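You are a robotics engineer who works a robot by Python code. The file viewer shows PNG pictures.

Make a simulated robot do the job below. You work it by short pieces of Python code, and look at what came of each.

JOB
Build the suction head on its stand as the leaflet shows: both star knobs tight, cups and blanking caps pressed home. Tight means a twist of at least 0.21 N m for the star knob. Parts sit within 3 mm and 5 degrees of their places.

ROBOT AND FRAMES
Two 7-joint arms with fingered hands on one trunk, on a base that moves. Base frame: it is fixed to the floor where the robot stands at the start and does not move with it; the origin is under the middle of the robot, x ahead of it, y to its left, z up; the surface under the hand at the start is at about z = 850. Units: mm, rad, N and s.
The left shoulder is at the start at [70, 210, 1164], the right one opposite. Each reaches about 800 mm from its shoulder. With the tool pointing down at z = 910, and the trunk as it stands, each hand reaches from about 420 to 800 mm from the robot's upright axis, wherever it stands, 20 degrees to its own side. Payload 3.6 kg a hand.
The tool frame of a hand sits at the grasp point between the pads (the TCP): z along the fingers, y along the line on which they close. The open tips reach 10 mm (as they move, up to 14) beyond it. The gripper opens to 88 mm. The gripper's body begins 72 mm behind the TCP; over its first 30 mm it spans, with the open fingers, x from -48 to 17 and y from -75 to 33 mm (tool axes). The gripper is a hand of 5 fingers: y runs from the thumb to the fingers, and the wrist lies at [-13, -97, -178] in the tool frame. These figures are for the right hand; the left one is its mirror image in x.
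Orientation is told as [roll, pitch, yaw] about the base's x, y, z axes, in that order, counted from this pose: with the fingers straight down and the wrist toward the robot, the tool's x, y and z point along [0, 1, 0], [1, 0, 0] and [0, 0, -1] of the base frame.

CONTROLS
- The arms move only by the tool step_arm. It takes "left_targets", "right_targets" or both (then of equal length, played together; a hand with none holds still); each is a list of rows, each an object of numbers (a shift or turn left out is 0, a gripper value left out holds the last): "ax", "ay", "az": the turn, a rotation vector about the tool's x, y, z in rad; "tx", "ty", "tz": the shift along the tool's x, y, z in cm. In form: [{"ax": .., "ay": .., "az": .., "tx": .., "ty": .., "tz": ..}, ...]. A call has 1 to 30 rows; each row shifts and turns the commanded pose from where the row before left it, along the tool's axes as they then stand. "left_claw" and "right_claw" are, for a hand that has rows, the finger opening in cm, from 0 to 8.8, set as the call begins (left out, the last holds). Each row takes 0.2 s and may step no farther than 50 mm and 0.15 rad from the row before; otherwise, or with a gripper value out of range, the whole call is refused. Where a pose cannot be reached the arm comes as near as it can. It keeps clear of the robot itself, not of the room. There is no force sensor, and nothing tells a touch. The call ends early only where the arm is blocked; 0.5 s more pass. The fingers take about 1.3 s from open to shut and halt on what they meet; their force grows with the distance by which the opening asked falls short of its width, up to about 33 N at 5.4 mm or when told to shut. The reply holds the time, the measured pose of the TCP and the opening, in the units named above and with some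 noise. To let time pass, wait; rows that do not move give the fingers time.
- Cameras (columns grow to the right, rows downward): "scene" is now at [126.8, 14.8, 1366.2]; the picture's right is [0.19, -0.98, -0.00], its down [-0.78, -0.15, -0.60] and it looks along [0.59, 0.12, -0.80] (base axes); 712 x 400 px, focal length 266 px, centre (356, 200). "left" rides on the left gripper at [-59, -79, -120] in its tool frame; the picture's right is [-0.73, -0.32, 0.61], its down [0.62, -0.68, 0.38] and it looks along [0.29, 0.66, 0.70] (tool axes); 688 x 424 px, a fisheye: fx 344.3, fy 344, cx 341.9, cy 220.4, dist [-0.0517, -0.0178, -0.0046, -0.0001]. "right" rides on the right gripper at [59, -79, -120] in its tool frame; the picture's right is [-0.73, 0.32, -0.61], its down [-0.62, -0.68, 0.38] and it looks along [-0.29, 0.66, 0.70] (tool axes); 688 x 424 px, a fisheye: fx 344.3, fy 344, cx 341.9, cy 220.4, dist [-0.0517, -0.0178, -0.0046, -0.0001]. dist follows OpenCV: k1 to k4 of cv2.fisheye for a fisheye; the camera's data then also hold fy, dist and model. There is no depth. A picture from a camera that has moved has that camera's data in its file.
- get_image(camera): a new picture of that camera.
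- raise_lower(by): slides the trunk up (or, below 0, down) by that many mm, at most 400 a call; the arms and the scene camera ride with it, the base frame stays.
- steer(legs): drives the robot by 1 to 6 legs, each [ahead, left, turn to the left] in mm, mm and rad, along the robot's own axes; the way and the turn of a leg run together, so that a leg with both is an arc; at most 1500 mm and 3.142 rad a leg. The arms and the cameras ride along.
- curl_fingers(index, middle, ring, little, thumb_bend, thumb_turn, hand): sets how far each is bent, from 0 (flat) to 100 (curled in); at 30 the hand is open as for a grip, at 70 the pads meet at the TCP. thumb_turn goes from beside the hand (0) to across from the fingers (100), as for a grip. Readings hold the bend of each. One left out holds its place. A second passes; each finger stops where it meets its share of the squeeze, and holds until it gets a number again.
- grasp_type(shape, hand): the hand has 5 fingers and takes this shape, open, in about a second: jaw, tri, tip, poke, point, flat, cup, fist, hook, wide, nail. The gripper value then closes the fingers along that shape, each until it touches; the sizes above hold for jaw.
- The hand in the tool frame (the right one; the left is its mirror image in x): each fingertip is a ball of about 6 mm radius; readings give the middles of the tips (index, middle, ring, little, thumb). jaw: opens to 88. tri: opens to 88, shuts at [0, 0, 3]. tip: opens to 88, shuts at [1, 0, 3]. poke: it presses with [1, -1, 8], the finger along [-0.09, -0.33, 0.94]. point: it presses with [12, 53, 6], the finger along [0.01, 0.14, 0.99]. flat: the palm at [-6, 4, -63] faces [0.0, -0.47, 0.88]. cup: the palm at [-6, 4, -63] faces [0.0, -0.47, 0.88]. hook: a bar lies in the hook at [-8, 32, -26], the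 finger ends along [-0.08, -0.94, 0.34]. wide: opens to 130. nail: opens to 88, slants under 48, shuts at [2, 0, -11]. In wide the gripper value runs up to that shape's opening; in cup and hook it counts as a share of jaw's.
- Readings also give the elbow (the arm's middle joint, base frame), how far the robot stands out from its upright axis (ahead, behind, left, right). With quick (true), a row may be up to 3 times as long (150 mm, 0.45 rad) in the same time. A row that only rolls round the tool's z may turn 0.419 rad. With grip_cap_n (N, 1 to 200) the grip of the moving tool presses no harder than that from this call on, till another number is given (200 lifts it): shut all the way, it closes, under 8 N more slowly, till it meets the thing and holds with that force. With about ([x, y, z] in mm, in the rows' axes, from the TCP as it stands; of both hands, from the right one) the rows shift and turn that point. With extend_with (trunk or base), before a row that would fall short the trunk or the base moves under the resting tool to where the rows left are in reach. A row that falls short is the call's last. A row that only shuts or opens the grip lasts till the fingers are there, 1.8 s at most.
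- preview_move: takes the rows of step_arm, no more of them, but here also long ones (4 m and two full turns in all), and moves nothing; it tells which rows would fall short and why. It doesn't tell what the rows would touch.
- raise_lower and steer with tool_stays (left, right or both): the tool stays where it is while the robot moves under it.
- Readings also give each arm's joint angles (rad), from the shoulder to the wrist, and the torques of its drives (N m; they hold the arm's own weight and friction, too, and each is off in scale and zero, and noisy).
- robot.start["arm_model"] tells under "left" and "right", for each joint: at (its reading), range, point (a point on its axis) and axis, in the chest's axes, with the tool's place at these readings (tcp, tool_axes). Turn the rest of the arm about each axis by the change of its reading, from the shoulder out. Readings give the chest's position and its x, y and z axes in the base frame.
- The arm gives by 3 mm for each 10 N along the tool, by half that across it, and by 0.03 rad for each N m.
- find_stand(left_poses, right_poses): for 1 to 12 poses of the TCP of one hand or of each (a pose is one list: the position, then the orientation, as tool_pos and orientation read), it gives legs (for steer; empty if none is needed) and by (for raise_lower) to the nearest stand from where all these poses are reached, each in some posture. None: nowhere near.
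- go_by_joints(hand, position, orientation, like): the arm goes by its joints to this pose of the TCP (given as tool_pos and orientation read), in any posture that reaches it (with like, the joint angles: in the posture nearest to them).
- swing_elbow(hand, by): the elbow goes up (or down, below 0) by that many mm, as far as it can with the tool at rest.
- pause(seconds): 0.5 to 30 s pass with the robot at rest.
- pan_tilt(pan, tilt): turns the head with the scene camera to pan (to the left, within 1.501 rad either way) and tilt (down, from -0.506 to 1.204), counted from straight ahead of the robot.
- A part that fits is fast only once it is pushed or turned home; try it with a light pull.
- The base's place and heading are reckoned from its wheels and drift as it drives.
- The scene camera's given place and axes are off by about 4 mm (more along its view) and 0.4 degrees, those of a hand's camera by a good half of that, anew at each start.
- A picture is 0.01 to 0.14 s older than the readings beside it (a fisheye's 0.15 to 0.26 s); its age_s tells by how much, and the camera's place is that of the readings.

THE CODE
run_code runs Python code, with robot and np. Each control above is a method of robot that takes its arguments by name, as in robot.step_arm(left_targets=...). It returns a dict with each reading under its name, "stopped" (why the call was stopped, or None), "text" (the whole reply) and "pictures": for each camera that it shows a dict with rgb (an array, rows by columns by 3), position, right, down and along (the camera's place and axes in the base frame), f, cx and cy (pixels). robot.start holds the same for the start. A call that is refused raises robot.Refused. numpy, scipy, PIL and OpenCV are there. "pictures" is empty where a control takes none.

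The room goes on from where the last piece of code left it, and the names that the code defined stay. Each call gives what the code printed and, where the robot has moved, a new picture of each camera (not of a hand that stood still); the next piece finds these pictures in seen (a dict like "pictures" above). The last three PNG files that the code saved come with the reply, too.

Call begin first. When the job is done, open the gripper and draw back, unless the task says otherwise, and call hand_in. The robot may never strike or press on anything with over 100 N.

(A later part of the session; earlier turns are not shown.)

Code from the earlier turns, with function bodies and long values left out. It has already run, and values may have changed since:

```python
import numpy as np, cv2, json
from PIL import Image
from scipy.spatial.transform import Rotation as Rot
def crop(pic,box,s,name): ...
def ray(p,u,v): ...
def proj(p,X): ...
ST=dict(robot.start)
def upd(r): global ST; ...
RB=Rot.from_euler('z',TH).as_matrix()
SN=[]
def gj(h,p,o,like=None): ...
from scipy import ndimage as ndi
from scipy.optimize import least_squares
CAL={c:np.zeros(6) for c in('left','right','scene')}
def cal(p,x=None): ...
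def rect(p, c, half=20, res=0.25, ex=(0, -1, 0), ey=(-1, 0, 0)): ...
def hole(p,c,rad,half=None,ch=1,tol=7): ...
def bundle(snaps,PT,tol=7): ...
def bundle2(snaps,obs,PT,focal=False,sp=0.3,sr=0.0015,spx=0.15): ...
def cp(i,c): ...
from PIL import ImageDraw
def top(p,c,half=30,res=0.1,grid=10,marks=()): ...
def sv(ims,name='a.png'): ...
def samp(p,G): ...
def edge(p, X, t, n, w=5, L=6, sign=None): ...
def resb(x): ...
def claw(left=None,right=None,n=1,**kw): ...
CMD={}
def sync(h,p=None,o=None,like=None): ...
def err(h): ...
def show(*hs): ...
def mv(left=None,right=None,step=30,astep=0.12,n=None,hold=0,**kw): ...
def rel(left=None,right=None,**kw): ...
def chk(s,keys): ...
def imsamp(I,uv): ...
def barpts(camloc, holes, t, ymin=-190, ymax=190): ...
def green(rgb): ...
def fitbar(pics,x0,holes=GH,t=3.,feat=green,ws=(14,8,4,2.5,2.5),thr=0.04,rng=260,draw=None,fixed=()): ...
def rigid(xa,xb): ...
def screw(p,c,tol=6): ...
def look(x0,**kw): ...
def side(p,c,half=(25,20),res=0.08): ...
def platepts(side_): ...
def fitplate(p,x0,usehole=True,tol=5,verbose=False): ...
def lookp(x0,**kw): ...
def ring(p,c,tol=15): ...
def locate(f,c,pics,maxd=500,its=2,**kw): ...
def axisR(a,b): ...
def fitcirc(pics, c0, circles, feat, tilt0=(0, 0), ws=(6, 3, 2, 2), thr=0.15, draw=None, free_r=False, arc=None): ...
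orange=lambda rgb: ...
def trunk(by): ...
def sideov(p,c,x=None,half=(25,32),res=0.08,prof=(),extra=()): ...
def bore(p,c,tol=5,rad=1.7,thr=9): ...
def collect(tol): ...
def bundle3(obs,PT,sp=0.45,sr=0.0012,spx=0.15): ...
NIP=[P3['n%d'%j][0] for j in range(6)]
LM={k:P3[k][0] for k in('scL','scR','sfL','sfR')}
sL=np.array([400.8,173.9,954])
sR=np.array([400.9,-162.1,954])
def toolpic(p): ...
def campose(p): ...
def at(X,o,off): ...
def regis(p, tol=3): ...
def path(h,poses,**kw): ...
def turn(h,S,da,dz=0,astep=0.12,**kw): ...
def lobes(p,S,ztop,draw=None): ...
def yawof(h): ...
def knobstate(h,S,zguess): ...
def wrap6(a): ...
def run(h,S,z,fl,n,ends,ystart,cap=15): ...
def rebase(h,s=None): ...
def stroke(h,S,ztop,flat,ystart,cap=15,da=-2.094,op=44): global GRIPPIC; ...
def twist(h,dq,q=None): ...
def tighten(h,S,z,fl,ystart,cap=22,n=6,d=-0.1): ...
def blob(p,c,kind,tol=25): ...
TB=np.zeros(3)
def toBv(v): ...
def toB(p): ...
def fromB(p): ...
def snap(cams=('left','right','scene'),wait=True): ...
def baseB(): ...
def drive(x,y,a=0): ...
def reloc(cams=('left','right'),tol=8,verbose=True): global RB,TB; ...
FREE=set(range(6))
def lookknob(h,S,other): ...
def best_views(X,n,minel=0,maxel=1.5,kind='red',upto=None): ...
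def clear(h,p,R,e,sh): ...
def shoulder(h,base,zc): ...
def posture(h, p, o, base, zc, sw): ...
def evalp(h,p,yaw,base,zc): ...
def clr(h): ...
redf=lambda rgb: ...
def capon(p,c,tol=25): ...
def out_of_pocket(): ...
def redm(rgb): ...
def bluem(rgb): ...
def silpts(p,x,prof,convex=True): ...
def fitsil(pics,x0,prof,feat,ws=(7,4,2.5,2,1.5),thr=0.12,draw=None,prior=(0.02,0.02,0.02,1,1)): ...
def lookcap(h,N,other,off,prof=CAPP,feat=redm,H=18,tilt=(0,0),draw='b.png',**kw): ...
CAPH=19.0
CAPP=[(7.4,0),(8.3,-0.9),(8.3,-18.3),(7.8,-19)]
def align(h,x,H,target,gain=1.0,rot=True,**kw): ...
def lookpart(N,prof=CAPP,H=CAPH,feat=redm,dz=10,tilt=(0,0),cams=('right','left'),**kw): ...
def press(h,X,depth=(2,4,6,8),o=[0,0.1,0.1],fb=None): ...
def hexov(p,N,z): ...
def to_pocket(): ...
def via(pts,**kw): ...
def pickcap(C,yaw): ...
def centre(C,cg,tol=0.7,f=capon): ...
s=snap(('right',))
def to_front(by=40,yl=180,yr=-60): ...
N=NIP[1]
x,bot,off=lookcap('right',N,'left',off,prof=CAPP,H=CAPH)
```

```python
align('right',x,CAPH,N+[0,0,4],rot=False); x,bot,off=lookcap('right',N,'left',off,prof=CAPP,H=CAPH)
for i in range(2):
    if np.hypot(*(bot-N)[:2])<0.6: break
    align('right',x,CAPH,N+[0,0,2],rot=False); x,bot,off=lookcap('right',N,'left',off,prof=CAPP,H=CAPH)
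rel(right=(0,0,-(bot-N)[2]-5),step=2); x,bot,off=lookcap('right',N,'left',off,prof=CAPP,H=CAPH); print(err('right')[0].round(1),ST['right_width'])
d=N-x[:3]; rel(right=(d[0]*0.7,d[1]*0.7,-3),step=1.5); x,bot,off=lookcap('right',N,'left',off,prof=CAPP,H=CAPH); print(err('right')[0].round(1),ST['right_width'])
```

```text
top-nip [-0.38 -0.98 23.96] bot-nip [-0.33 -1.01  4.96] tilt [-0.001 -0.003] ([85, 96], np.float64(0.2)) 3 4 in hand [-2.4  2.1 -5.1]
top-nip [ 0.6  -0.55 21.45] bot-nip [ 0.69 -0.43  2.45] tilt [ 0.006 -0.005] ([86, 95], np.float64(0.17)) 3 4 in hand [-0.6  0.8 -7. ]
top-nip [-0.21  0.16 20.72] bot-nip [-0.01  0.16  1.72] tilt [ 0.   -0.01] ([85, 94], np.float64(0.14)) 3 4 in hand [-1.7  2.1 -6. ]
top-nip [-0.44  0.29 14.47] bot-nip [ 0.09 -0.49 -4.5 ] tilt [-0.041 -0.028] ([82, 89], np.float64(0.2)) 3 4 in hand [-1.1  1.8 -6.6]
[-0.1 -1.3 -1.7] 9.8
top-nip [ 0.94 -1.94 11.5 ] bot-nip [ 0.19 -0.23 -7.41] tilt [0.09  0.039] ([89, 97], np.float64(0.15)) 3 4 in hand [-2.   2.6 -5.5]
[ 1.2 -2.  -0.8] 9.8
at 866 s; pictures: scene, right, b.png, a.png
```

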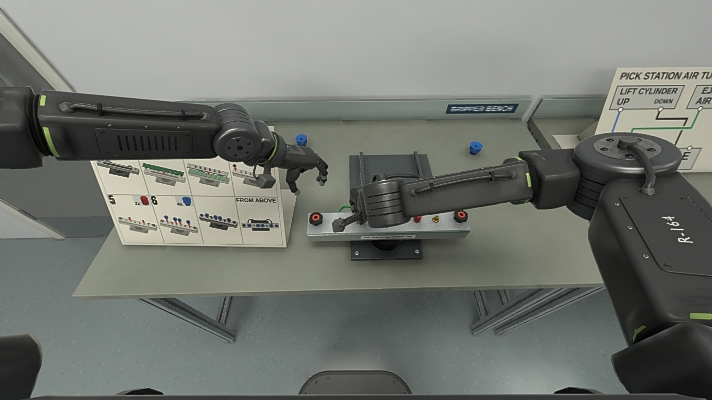

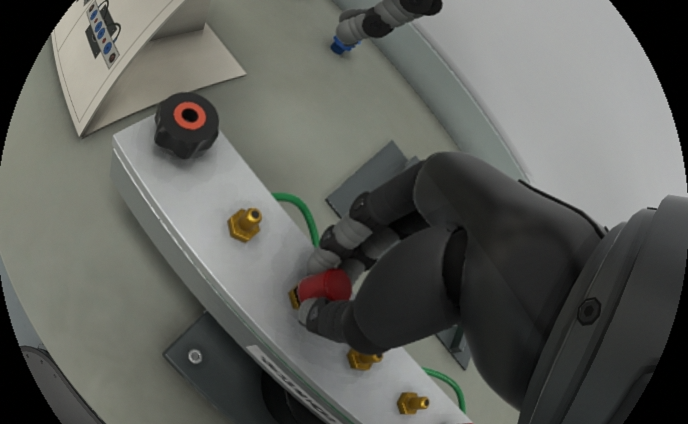

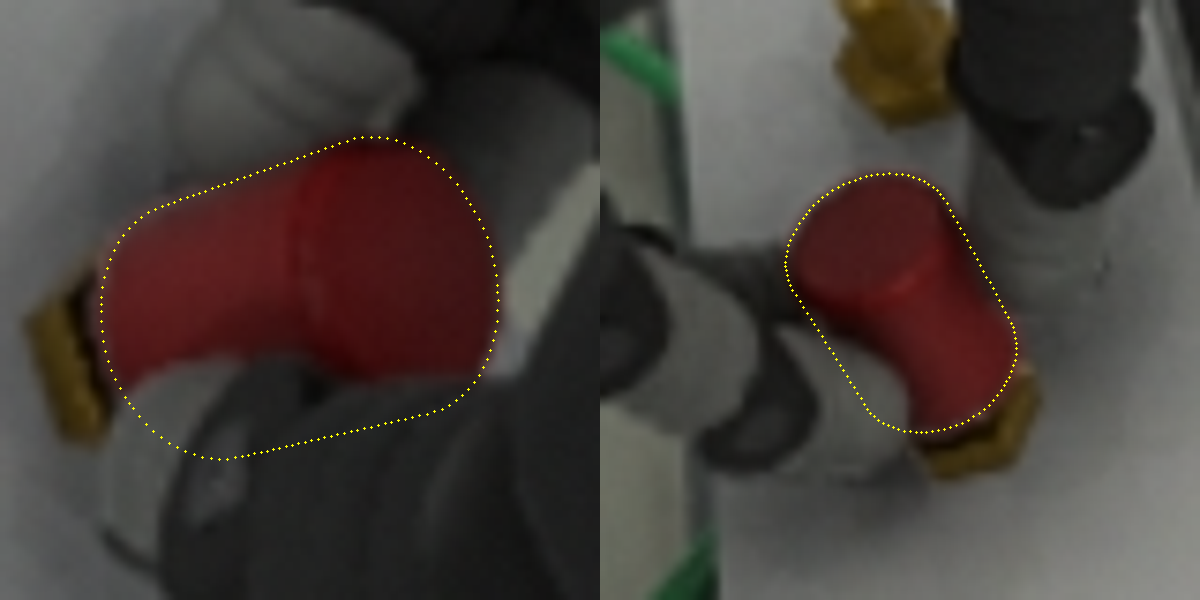

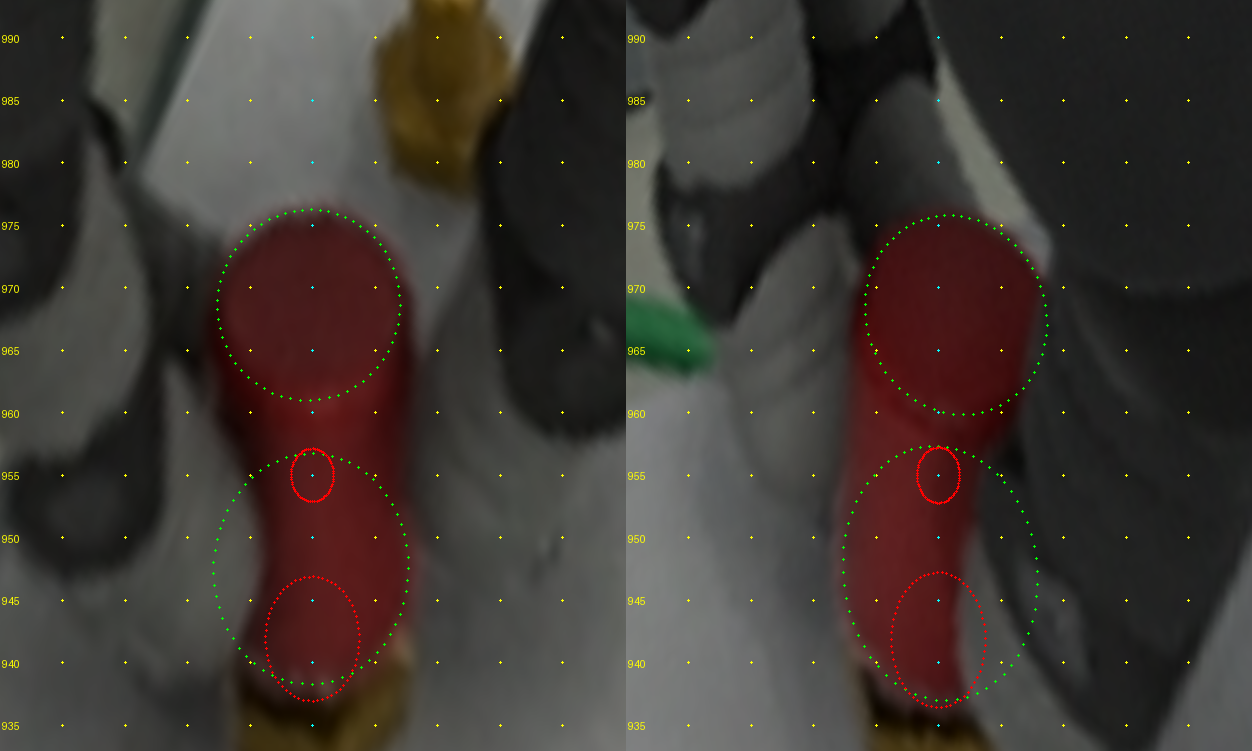

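```python
FREE.discard(1)
rel(right=(-0.6,1.4,-0.5)); claw(right=32); rel(right=(0,0,30),step=8); x=lookpart(N,dz=9)
rebase('right'); mv(right=(N+[0,0,55],[0,0.1,0.25]),step=12)
upd(robot.grasp_type(shape='poke',hand='right'))
press('right',x[:3],depth=(2,4,6,8,10) if x[2]-N[2]>8.5 else (2,4,6,8),o=[0,0.1,0.25])
x=lookpart(N,dz=7.6)
```

```text
top-nip [-0.45 -0.02  7.36] bot-nip [ -0.2   -0.27 -11.64] tilt [-0.013 -0.013] ([113, 112], np.float64(0.14)) [3, 4]
 d 2 err [1.5 1.3 1.4] tip-X [ 0.7  1.4 -0.3] F [-1.  0. -5.]
 d 4 err [1.9 1.3 3. ] tip-X [-0.3  1.5  0.3] F [ -3.   1. -10.]
 d 6 err [1.3 2.3 5.1] tip-X [-0.8  2.4  0.4] F [ -2.   1. -13.]
 d 8 err [1.5 2.2 6.7] tip-X [-0.7  2.4  0. ] F [ -4.   1. -18.]
top-nip [-0.09  0.01  7.67] bot-nip [ -0.18  -0.08 -11.33] tilt [-0.005  0.004] ([109, 115], np.float64(0.14)) [4, 4]
at 882 s; pictures: scene, right, b.png, a.png
```

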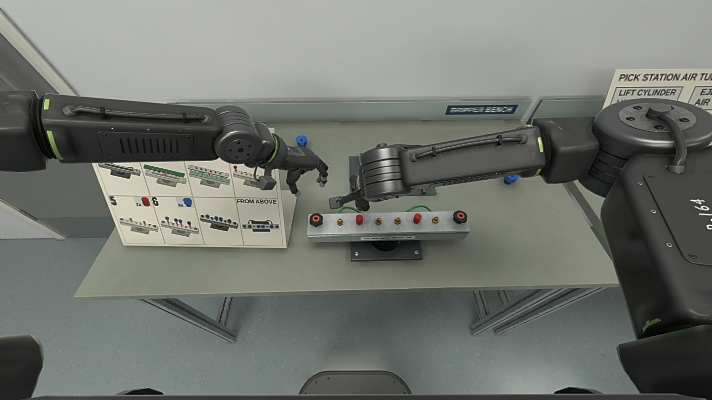

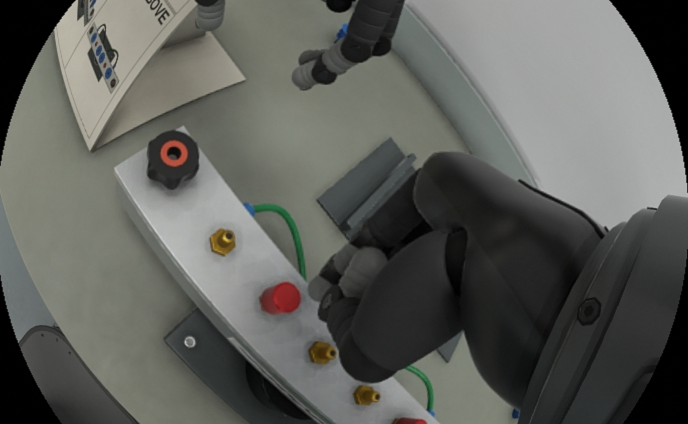

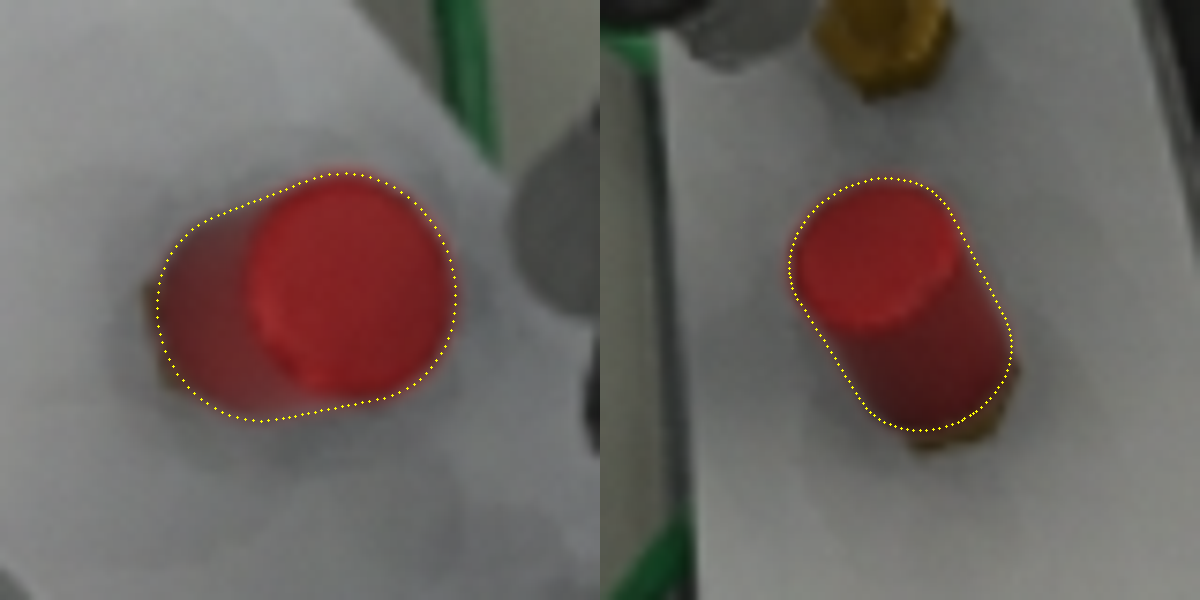

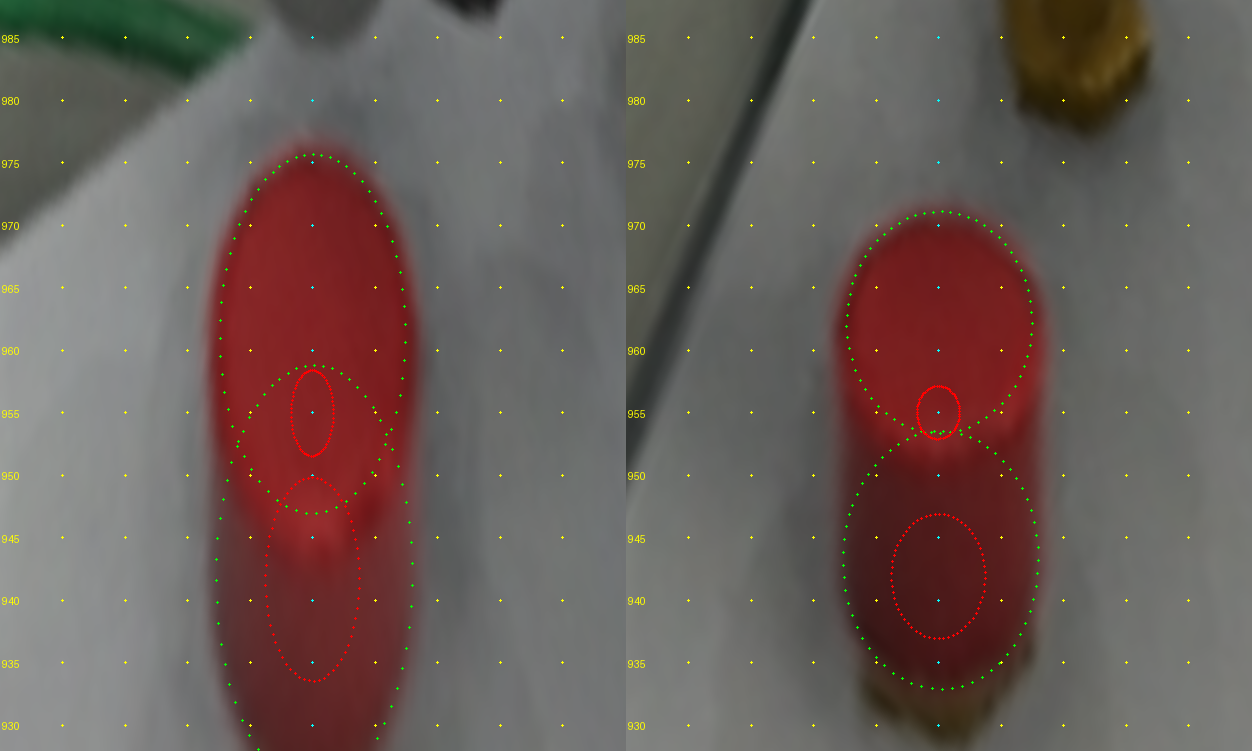

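```python
def pulltest(N,dz,off,op,yaw,look,cap=3,n=3,first=True):
    if first: rel(right=(0,0,20)); upd(robot.grasp_type(shape='tri',hand='right'))
    claw(right=op); rebase('right'); T=N+[0,0,dz]
    mv(right=at(T+[0,0,22],[0,0,yaw],off),step=10); rebase('right')
    mv(right=at(T,[0,0,yaw],off),step=5); claw(right=0,grip_cap_n=cap); upd(robot.pause(seconds=1)); print(ST['right_width'],ST['right_fingertips']); t0=np.array(ST['right_joint torques'])
    look(); z0=campose(SN[-1]['right'])[0][2]
    for i in range(n):
        rel(right=(0,0,1.5)); look(); print('  hand rose',(campose(SN[-1]['right'])[0][2]-z0).round(1),'F',twist('right',np.array(ST['right_joint torques'])-t0)[0][:3].round(1),ST['right_width'])
    claw(right=op); look(); rel(right=(0,0,35),step=10); rebase('right')
pulltest(N,7.6,np.array([0,-0.5,-5.]),32,0.25,lambda: lookpart(N,dz=7.6))
```

```text
11.3 [[6.9, 7.4, 2.7], [-7.0, 8.5, 2.4], [-20.7, -4.8, -50.7], [-30.3, -6.8, -54.7], [-0.4, -16.1, 2.2]]
top-nip [ 0.09 -0.13  7.07] bot-nip [  0.29  -0.49 -11.92] tilt [-0.019 -0.01 ] ([90, 95], np.float64(0.2)) [3, 4]
top-nip [-0.04  0.02  7.42] bot-nip [  0.15  -0.42 -11.58] tilt [-0.023 -0.01 ] ([92, 94], np.float64(0.19)) [3, 4]
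  hand rose 1.9 F [-1.9 -0.4  4. ] 11.2
top-nip [0.07 0.07 7.27] bot-nip [  0.32  -0.38 -11.73] tilt [-0.024 -0.014] ([90, 94], np.float64(0.16)) [3, 3]
  hand rose 2.2 F [-0.4  1.3  3.8] 11.5
top-nip [ 0.47 -0.09  7.02] bot-nip [  0.09  -0.48 -11.97] tilt [-0.021  0.02 ] ([90, 96], np.float64(0.15)) [3, 3]
  hand rose 3.1 F [-0.4  1.1  3.7] 11.5
top-nip [-0.12  0.05  7.41] bot-nip [  0.24  -0.35 -11.58] tilt [-0.021 -0.019] ([122, 112], np.float64(0.19)) [3, 3]
at 900 s; pictures: scene, right, b.png, a.png
```

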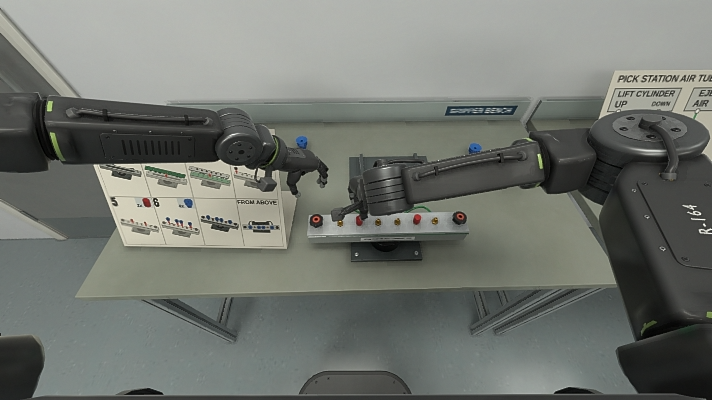

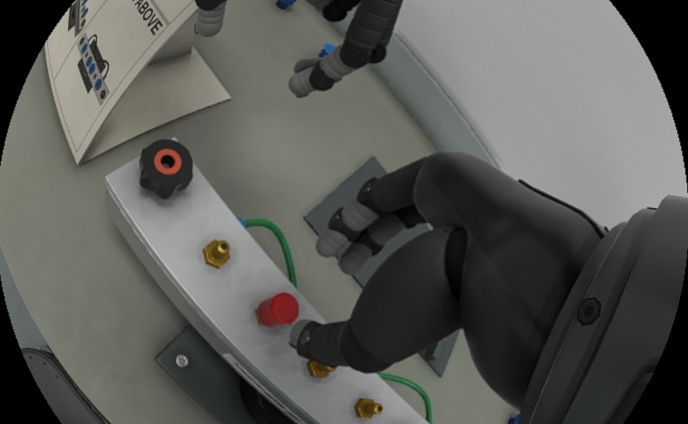

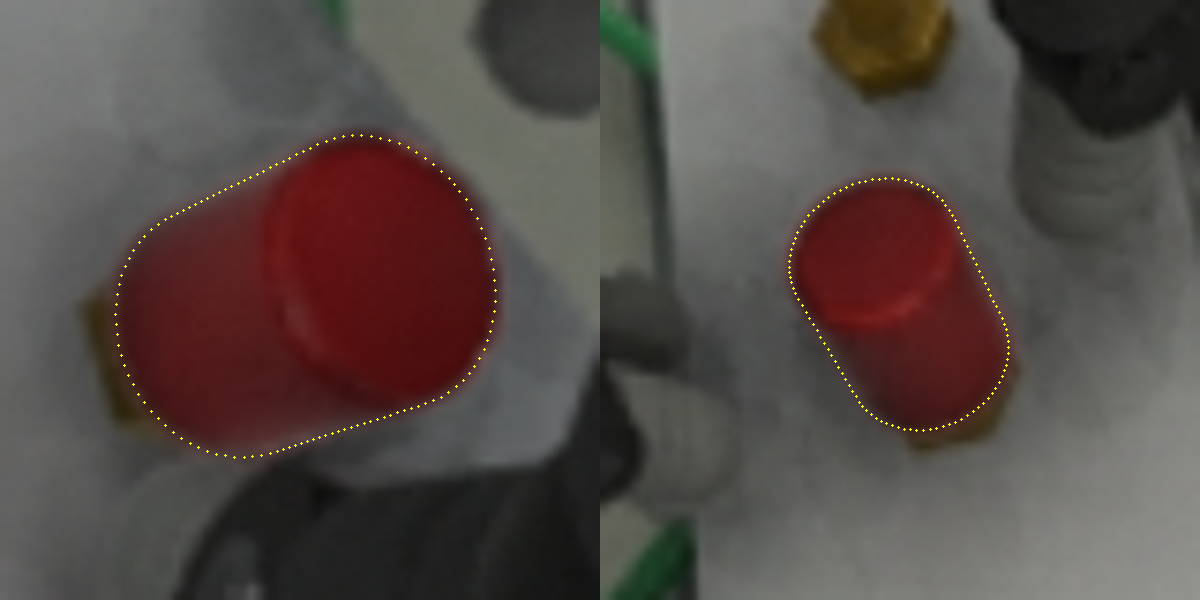

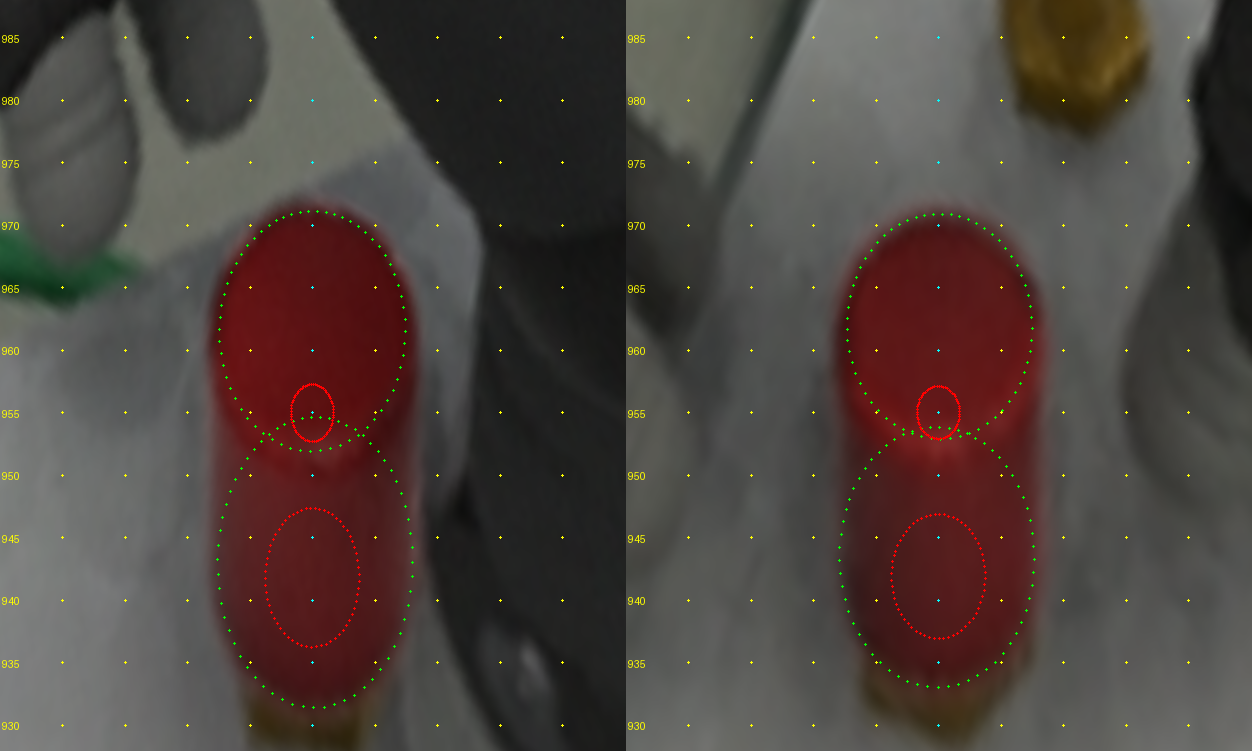

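```python
def ringc(p,X,tol=5):
    h=ring(p,X,tol)
    if not h or not 7.3<h[1]<9.2 or np.linalg.norm(h[0]-X)>tol: return None
    return h
KN={}
rp=[regis(SN[i][c]) for i in list(range(len(SN)-75,len(SN),3)) for c in('left','right') if c in SN[i] and SN[i]['st']['time_s']>850]
rp=[p for p in rp if p['n']>=3]
for k,S in(('L',sL),('R',sR)):
    H=[ringc(p,np.r_[S[:2],961.0]) for p in rp if np.linalg.norm(p['position']-S)<330]; H=[h[0] for h in H if h]; print(k,len(H),np.mean(H,0) if H else None,np.std(H,0) if H else None); KN[k]=np.r_[S[:2],961.0]
bluef=lambda rgb: rgb[...,2].astype(float)-rgb[...,0]
def cupon(p,c,tol=25):
    h=blob(p,np.array(c)-[0,0,8],'blue',tol); o,d=ray(p,*proj(p,h[0])); g=o+d*(c[2]-8-o[2])/d[2]+[0,0,8]
    return fitcirc([p],g,[(19.0,0,1)],bluef,free_r='z',ws=(7,4,2,2))
mv(left=((380,140,1080),[0,0,-0.3]),right=((400,-120,1080),[0,0,0.2]),step=25)
drive(40,-110); show()
mv(right=((590,-380,1000),[0,0,0.2]),step=25); CP=[snap(('right',))]
mv(right=((595,-394,940),[0,0,0.2]),step=20,right_claw=5.6); CP.append(snap(('right',))); show('right')
for s in CP: print(cupon(cal(s['right']),(593,-394,884.5)))
```

```text
L 12 [400.74  173.694 961.   ] [0.075 0.058 0.   ]
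R 0 None None
base [  41.807 -115.497   -0.019]
left [ 487.5  -67.6 1077.8] [ 0.     0.001 -0.299] err [-0.6 -0.4 -0.3] [-0.  0. -1.] w 43.6 q [ 1.85  0.65 -1.95  2.27  0.93 -1.17  1.53] elb [ 373.  255. 1342.]
right [ 506.6 -326.5 1078.9] [-0.004  0.001  0.205] err [-0.  -0.2 -0.3] [ 1.  1. -1.] w 33.0 q [ 1.78  1.15 -1.88  2.27  0.99 -1.06  1.07] elb [ 249. -597. 1299.]
right [ 594.6 -394.2  939. ] [0.  0.  0.2] err [-0.4 -0.2 -1. ] [0. 0. 0.] w 54.5 q [ 1.45  1.02 -1.92  1.72  0.88 -0.63  0.89] elb [ 284. -580. 1245.]
(array([ 597.249, -394.789,  884.5  ,   -0.157,   -0.27 ,    0.031]), (67, np.float64(0.28)))
(array([ 598.772, -394.849,  884.5  ,   -0.005,   -0.022,    0.027]), (54, np.float64(0.09)))
at 910 s; pictures: scene, right, left
```

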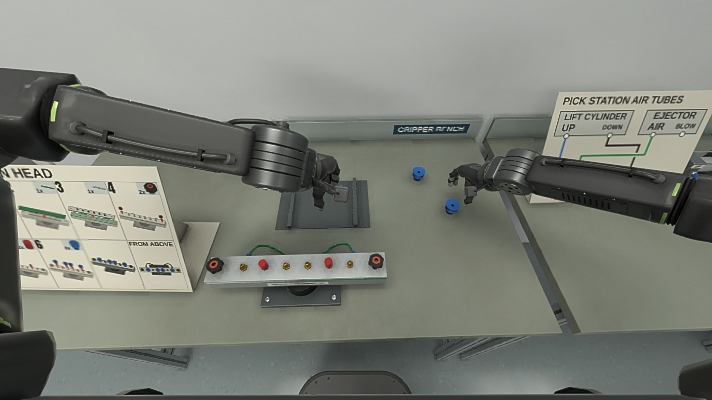

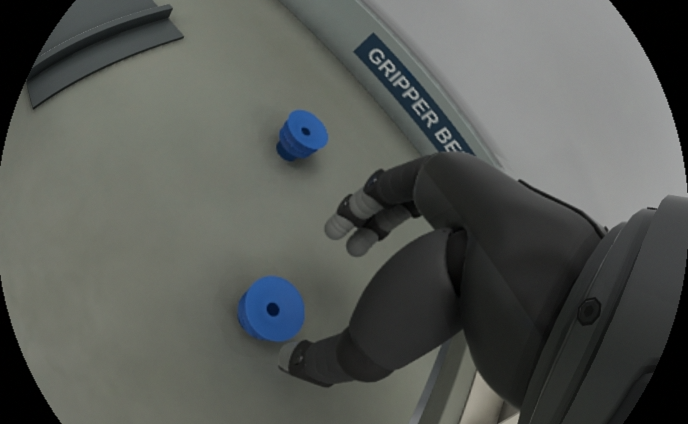

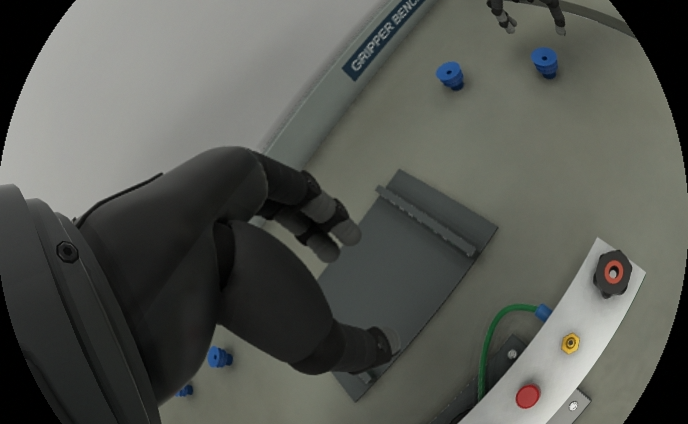

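```python
s=snap(('left','right')); x,q=fitcirc([cal(s['right']),cal(s['left'])],np.array([598.8,-394.8,884.5]),[(19.5,0,1)],bluef,free_r=True,ws=(4,3,2,2)); print(x,q)
CUPR=19.5
def cupon(p,c,tol=25):
    h=blob(p,np.array(c)-[0,0,8],'blue',tol); o,d=ray(p,*proj(p,h[0])); g=o+d*(c[2]-8-o[2])/d[2]+[0,0,8]
    best=None
    for g0 in(g,np.array(c,float)):
        x,q=fitcirc([p],g0,[(CUPR,0,1)],bluef,free_r='z',ws=(7,4,2,2)); sc_=q[1]+abs(x[5])*5+np.hypot(x[3],x[4])
        if best is None or sc_<best[0]: best=(sc_,x,q)
    return best[1:]
ug=np.array([0.5,-1.2,-8.0])
def overcup(C,yaw):
    s=snap(('right',)); rebase('right',s); x,q=cupon(cal(s['right']),C); print(x,q); C=x[:3]
    mv(right=at(C+[0,0,32],[0,0,yaw],ug),step=15,right_claw=5.6); print(clr('right'))
    s=snap(('right',)); rebase('right',s); x,q=cupon(cal(s['right']),C); print(x,q); C=x[:3]
    mv(right=at(C,[0,0,yaw],ug),step=7); print(clr('right'))
    return centre(C,ug,tol=0.9,f=cupon)
C=overcup(np.array([598.8,-394.8,884.5]),0.2); crop(SN[-1]['right'],(240,180,440,400),4,'a.png')
```

```text
[ 597.91  -394.429  886.535   -0.019   -0.019   -0.01 ] (101, np.float64(0.23))
[ 598.852 -394.953  884.5     -0.004   -0.017    0.002] (54, np.float64(0.09))
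(np.float64(566.0), np.float64(238.0))
[ 598.08  -395.528  884.5     -0.006   -0.017    0.003] (52, np.float64(0.06))
(np.float64(565.0), np.float64(238.0))
[ 598.861 -396.071  884.5      0.006    0.       0.011] (40, np.float64(0.09)) [-0.719 -0.52  -8.193]
[ 599.136 -396.126  884.5      0.008   -0.006    0.006] (42, np.float64(0.06)) [ 0.212 -1.583 -8.018]
at 916 s; pictures: scene, right, a.png
```

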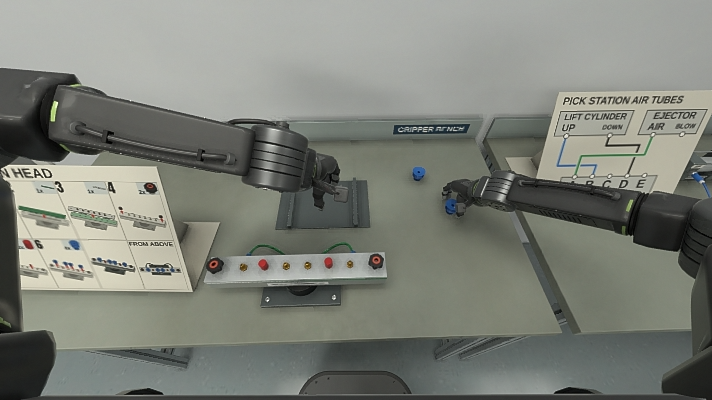

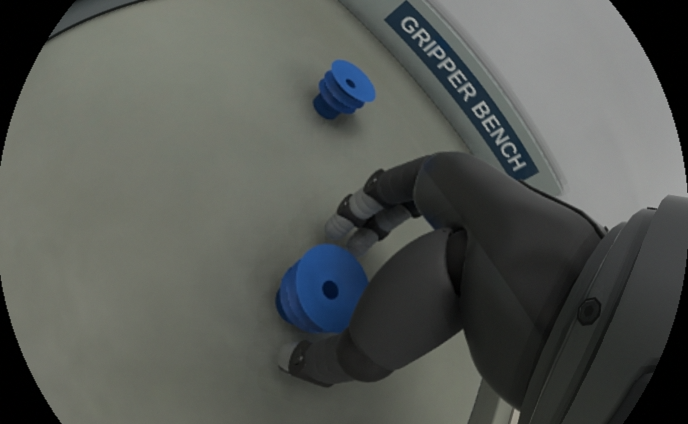

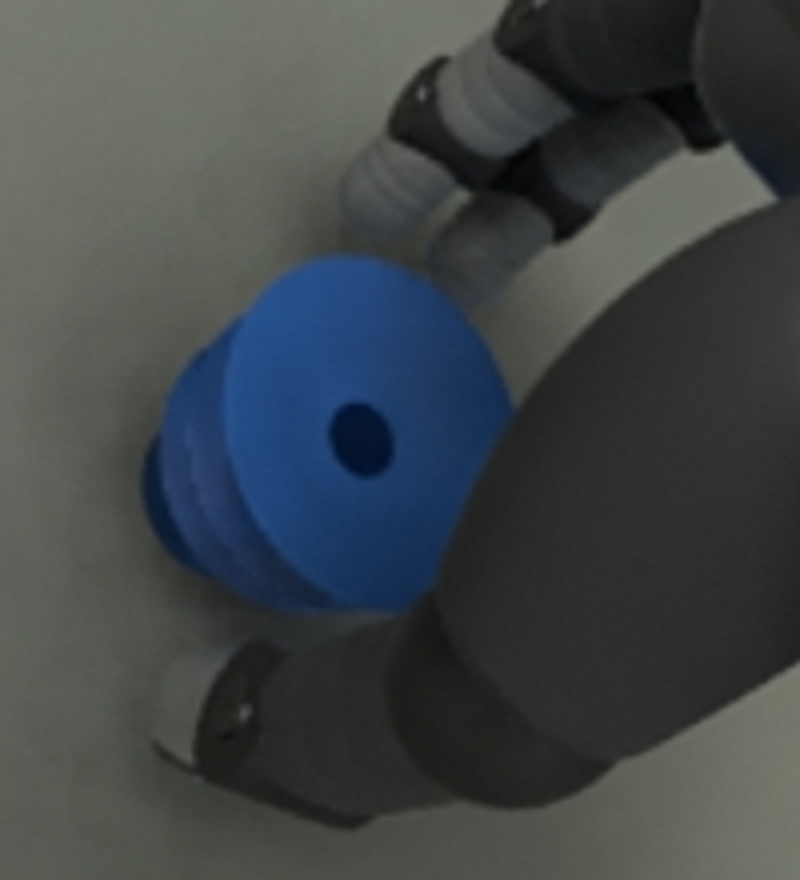

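```python
def inhandcup(g=None):
    s=snap(('right',)); x,q=fitcirc([toolpic(s['right'])],ug if g is None else g,[(CUPR,0,1)],bluef,ws=(8,5,3,2,2),draw='a.png'); print('in hand',x,q,ST['right_width'],np.array(ST['right_fingertips'])[[0,1,4]].ravel()); return x
claw(right=28,grip_cap_n=8,n=6); inhandcup()
rel(right=(0,0,20),step=7); inhandcup(); upd(robot.pause(seconds=3)); xi=inhandcup()
```

```text
in hand [ 0.153  1.531 -7.843  0.017  0.001 -0.   ] (37, np.float64(0.09)) 28.1 [  7.1  19.9   3.1  -6.3  19.1   3.4  -1.1 -22.1   3.4]
in hand [ 0.137  1.352 -8.19   0.026  0.021 -0.   ] (36, np.float64(0.07)) 28.5 [  7.1  19.9   3.1  -6.3  19.1   3.4   0.5 -21.4   1.8]
in hand [ 0.784  1.241 -8.446  0.012  0.007  0.   ] (39, np.float64(0.09)) 28.2 [  7.3  20.5   2.8  -6.3  19.1   3.4   2.5 -21.9   2.9]
at 924 s; pictures: scene, right, a.png
```

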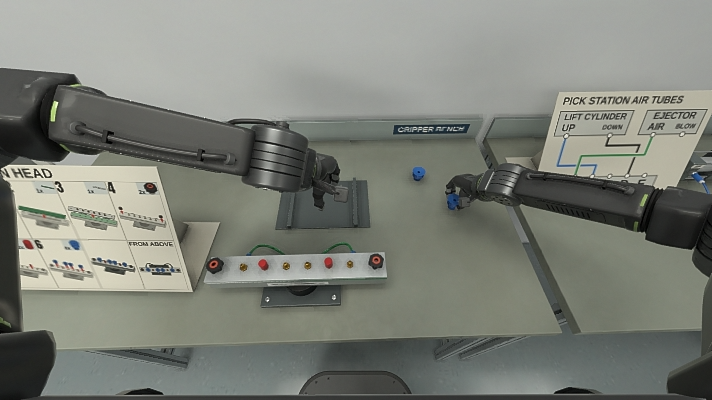

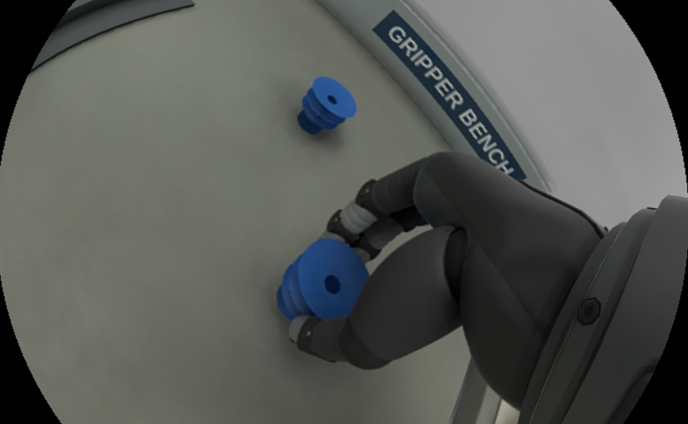

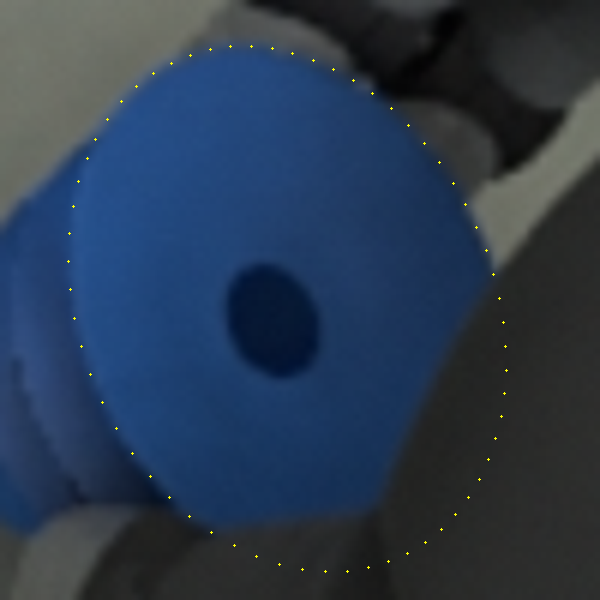

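```python
def marks(q,T=lambda X:X,tol=3):
    M=[]
    for j,X in enumerate(NIP):
        if j in FREE and np.linalg.norm(q['position']-X)<290:
            h=bore(q,T(X),tol)
            if h: M.append((X,proj(q,h[0])))
    for X in LM.values():
        if np.linalg.norm(q['position']-X)<400:
            h=screw(q,T(X),tol+1)
            if h: M.append((X,proj(q,h[0])))
    for X in KN.values():
        if np.linalg.norm(q['position']-X)<400:
            h=ringc(q,T(X),tol+1)
            if h: M.append((X,proj(q,h[0])))
    return M
def regis(p,tol=3):
    q=cal(p); M=marks(q,tol=tol)
    if not M: q['n']=0; return q
    X=np.array([m[0] for m in M]);uv=np.array([m[1] for m in M])
    o=least_squares(lambda d:np.r_[((proj(cal(p,CAL[p['cam']]+d),X)-uv)/0.2).ravel(),d/np.r_[[.6]*3,[.0012]*3]],np.zeros(6),x_scale=[1,1,1,.003,.003,.003],loss='soft_l1',f_scale=2)
    q=cal(p,CAL[p['cam']]+o.x); q['n']=len(M); q['d']=o.x; return q
def reloc(cams=('left','right'),tol=8):
    global RB,TB
    s=snap(('left','right')); d=np.zeros(3); c0=np.array([400,6,0.])
    def T(X,d): return (X-c0)@Rot.from_euler('z',d[2]).as_matrix().T+c0+[d[0],d[1],0]
    for t in(tol,2.5):
        M=[(q,X,uv) for c in cams for q in[cal(s[c])] for X,uv in marks(q,lambda X:T(X,d),t)]
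        if len(M)<3: raise RuntimeError('reloc: too few %d'%len(M))
        o=least_squares(lambda d:np.r_[np.concatenate([proj(q,T(X,d))-uv for q,X,uv in M]),d[2]*100],d,x_scale=[1,1,.003],loss='soft_l1',f_scale=0.7); d=o.x
    print('reloc',d,len(M),'max res',np.abs(o.fun).max().round(1))
    Rd=Rot.from_euler('z',d[2]).as_matrix(); f=lambda P:(P-c0-[d[0],d[1],0])@Rd+c0
    TB=f(TB); RB=RB@Rd
    for h in CMD: CMD[h]=(f(CMD[h][0]),Rd.T@CMD[h][1])
    return d
CUPH=34.5; STEMR=10.5
def cuppts(p,x):
    A=axisR(x[3],x[4]); c=A.T@(p['position']-x[:3]); a0=np.arctan2(c[1],c[0]); out=[]
    a=np.arange(0,6.28,0.07); out+=[(np.c_[CUPR*np.cos(a),CUPR*np.sin(a),0*a],np.c_[-np.sin(a),np.cos(a),0*a],np.c_[np.cos(a),np.sin(a),0*a],0)]
    a=a0+np.arange(-1.2,1.21,0.08); out+=[(np.c_[(STEMR-.2)*np.cos(a),(STEMR-.2)*np.sin(a),0*a-CUPH],np.c_[-np.sin(a),np.cos(a),0*a],np.c_[np.cos(a),np.sin(a),0*a],1)]
    return out
def fitcup(pics,x0,ws=(8,5,3,2,1.5),draw='b.png'):
    x=np.array(x0,float); Fs=[(bluef(p['rgb']),bluem(p['rgb'])) for p in pics]
    W=lambda x,P:x[:3]+P@axisR(x[3],x[4]).T
    for w in ws:
        M=[]
        for p,F in zip(pics,Fs):
            for P,T,Nn,k in cuppts(p,x):
                uv=proj(p,W(x,P)); tt=proj(p,W(x,P+0.3*T))-uv; n=np.c_[tt[:,1],-tt[:,0]]; n/=np.linalg.norm(n,axis=1)[:,None]; n*=np.sign(((proj(p,W(x,P+0.3*Nn))-uv)*n).sum(1))[:,None]
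                s=np.arange(-w,w+.01,0.05); v=imsamp(F[k],uv[:,None]+s[None,:,None]*n[:,None]); g=-ndi.gaussian_filter1d(v,12,axis=1,order=1,mode='nearest')*20
                i=g.argmax(1); ok=(g.max(1)>(7,0.12)[k])&(i>3)&(i<len(s)-4); M.append((p,P[ok],uv[ok]+s[i][ok,None]*n[ok],n[ok]))
        def res(x): return np.concatenate([((proj(p,W(x,P))-uv)*n).sum(1) for p,P,uv,n in M]+[(x-x0)*[.02,.02,.02,1,1]])
        o=least_squares(res,x,loss='cauchy',f_scale=max(0.3,w/8),x_scale=[1,1,1,.05,.05]); x=o.x
    if draw:
        ims=[]
        for p in pics:
            U=np.vstack([proj(p,W(x,c[0])) for c in cuppts(p,x)]); hw=int(max(40,np.ptp(U,axis=0).max()*0.75)); k=600/(2*hw)
            u0,v0=np.round(U.mean(0)).astype(int); im=Image.fromarray(p['rgb']).crop((u0-hw,v0-hw,u0+hw,v0+hw)).resize((600,600),Image.BICUBIC); d=ImageDraw.Draw(im)
            for u,v in (U-[u0-hw,v0-hw]+.5)*k: d.ellipse([u-1,v-1,u+1,v+1],fill='yellow')
            ims.append(np.array(im))
        sv(ims,draw)
    return x,([len(m[1]) for m in M],np.median(abs(o.fun)).round(2))
def lookcup(N,off=None,dz=None,tilt=(0,0),cams=('right','left')):
    s=snap(cams); ps=[regis(s[c]) for c in cams]; P,R=campose(s['right'])
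    x,q=fitcup(ps,np.r_[P+R@off if off is not None else N+[0,0,dz],tilt]); bot=x[:3]-CUPH*axisR(x[3],x[4])[:,2]
    print('top-nip',(x[:3]-N).round(2),'bot-nip',(bot-N).round(2),'tilt',x[3:5],q,[p['n'] for p in ps],'in hand',(R.T@(x[:3]-P)).round(1))
    sv([sideov(pp,N+[0,0,14],x,half=(25,42),res=0.09,prof=[(CUPR,0),(STEMR,-CUPH)],extra=[(N,1.7),(N-[0,0,11.7],3.75)]) for pp in ps])
    return x,bot,R.T@(x[:3]-P)
mv(right=((570,-370,1000),[0,0,0.2]),step=20); mv(right=((510,-280,1060),[0,0,0.1]),step=25)
drive(-66,-30)
mv(left=((410,90,1030),[0,0,-0.7]),right=((400,-130,1045),[0,0,0.1]),step=25); reloc()
N=NIP[5]
mv(right=at(N+[0,0,CUPH+12],[0,0,0.1],xi[:3]),left=((450,60,1000),[0,0,-1.25]),step=20); show()
x,bot,off=lookcup(N,xi[:3])
```

```text
base [-65.724 -30.551  -0.01 ]
reloc [ 0.233 -0.847  0.008] 11 max res 0.8
left [447.6  59.5 999. ] [-0.003 -0.003 -1.25 ] err [-2.4 -0.5 -1. ] [-4.  2. -0.] w 43.6 q [ 1.67  0.74 -2.02  1.74  1.87 -0.57 -0.45] elb [ 254.  366. 1287.]
right [ 400.8 -106.9  991.7] [ 0.001 -0.001  0.097] err [ 0.6  1.1 -1.2] [ 1. -1. -3.] w 28.6 q [ 1.56  0.64 -1.93  2.15  0.68 -1.25  1.64] elb [ 259. -407. 1262.]
top-nip [-2.08  1.78 48.27] bot-nip [-3.01  0.53 13.8 ] tilt [-0.036  0.027] ([60, 28, 90, 31], np.float64(0.16)) [4, 5] in hand [  2.3  -0.9 -11.6]
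at 935 s; pictures: scene, right, left, b.png, a.png
```

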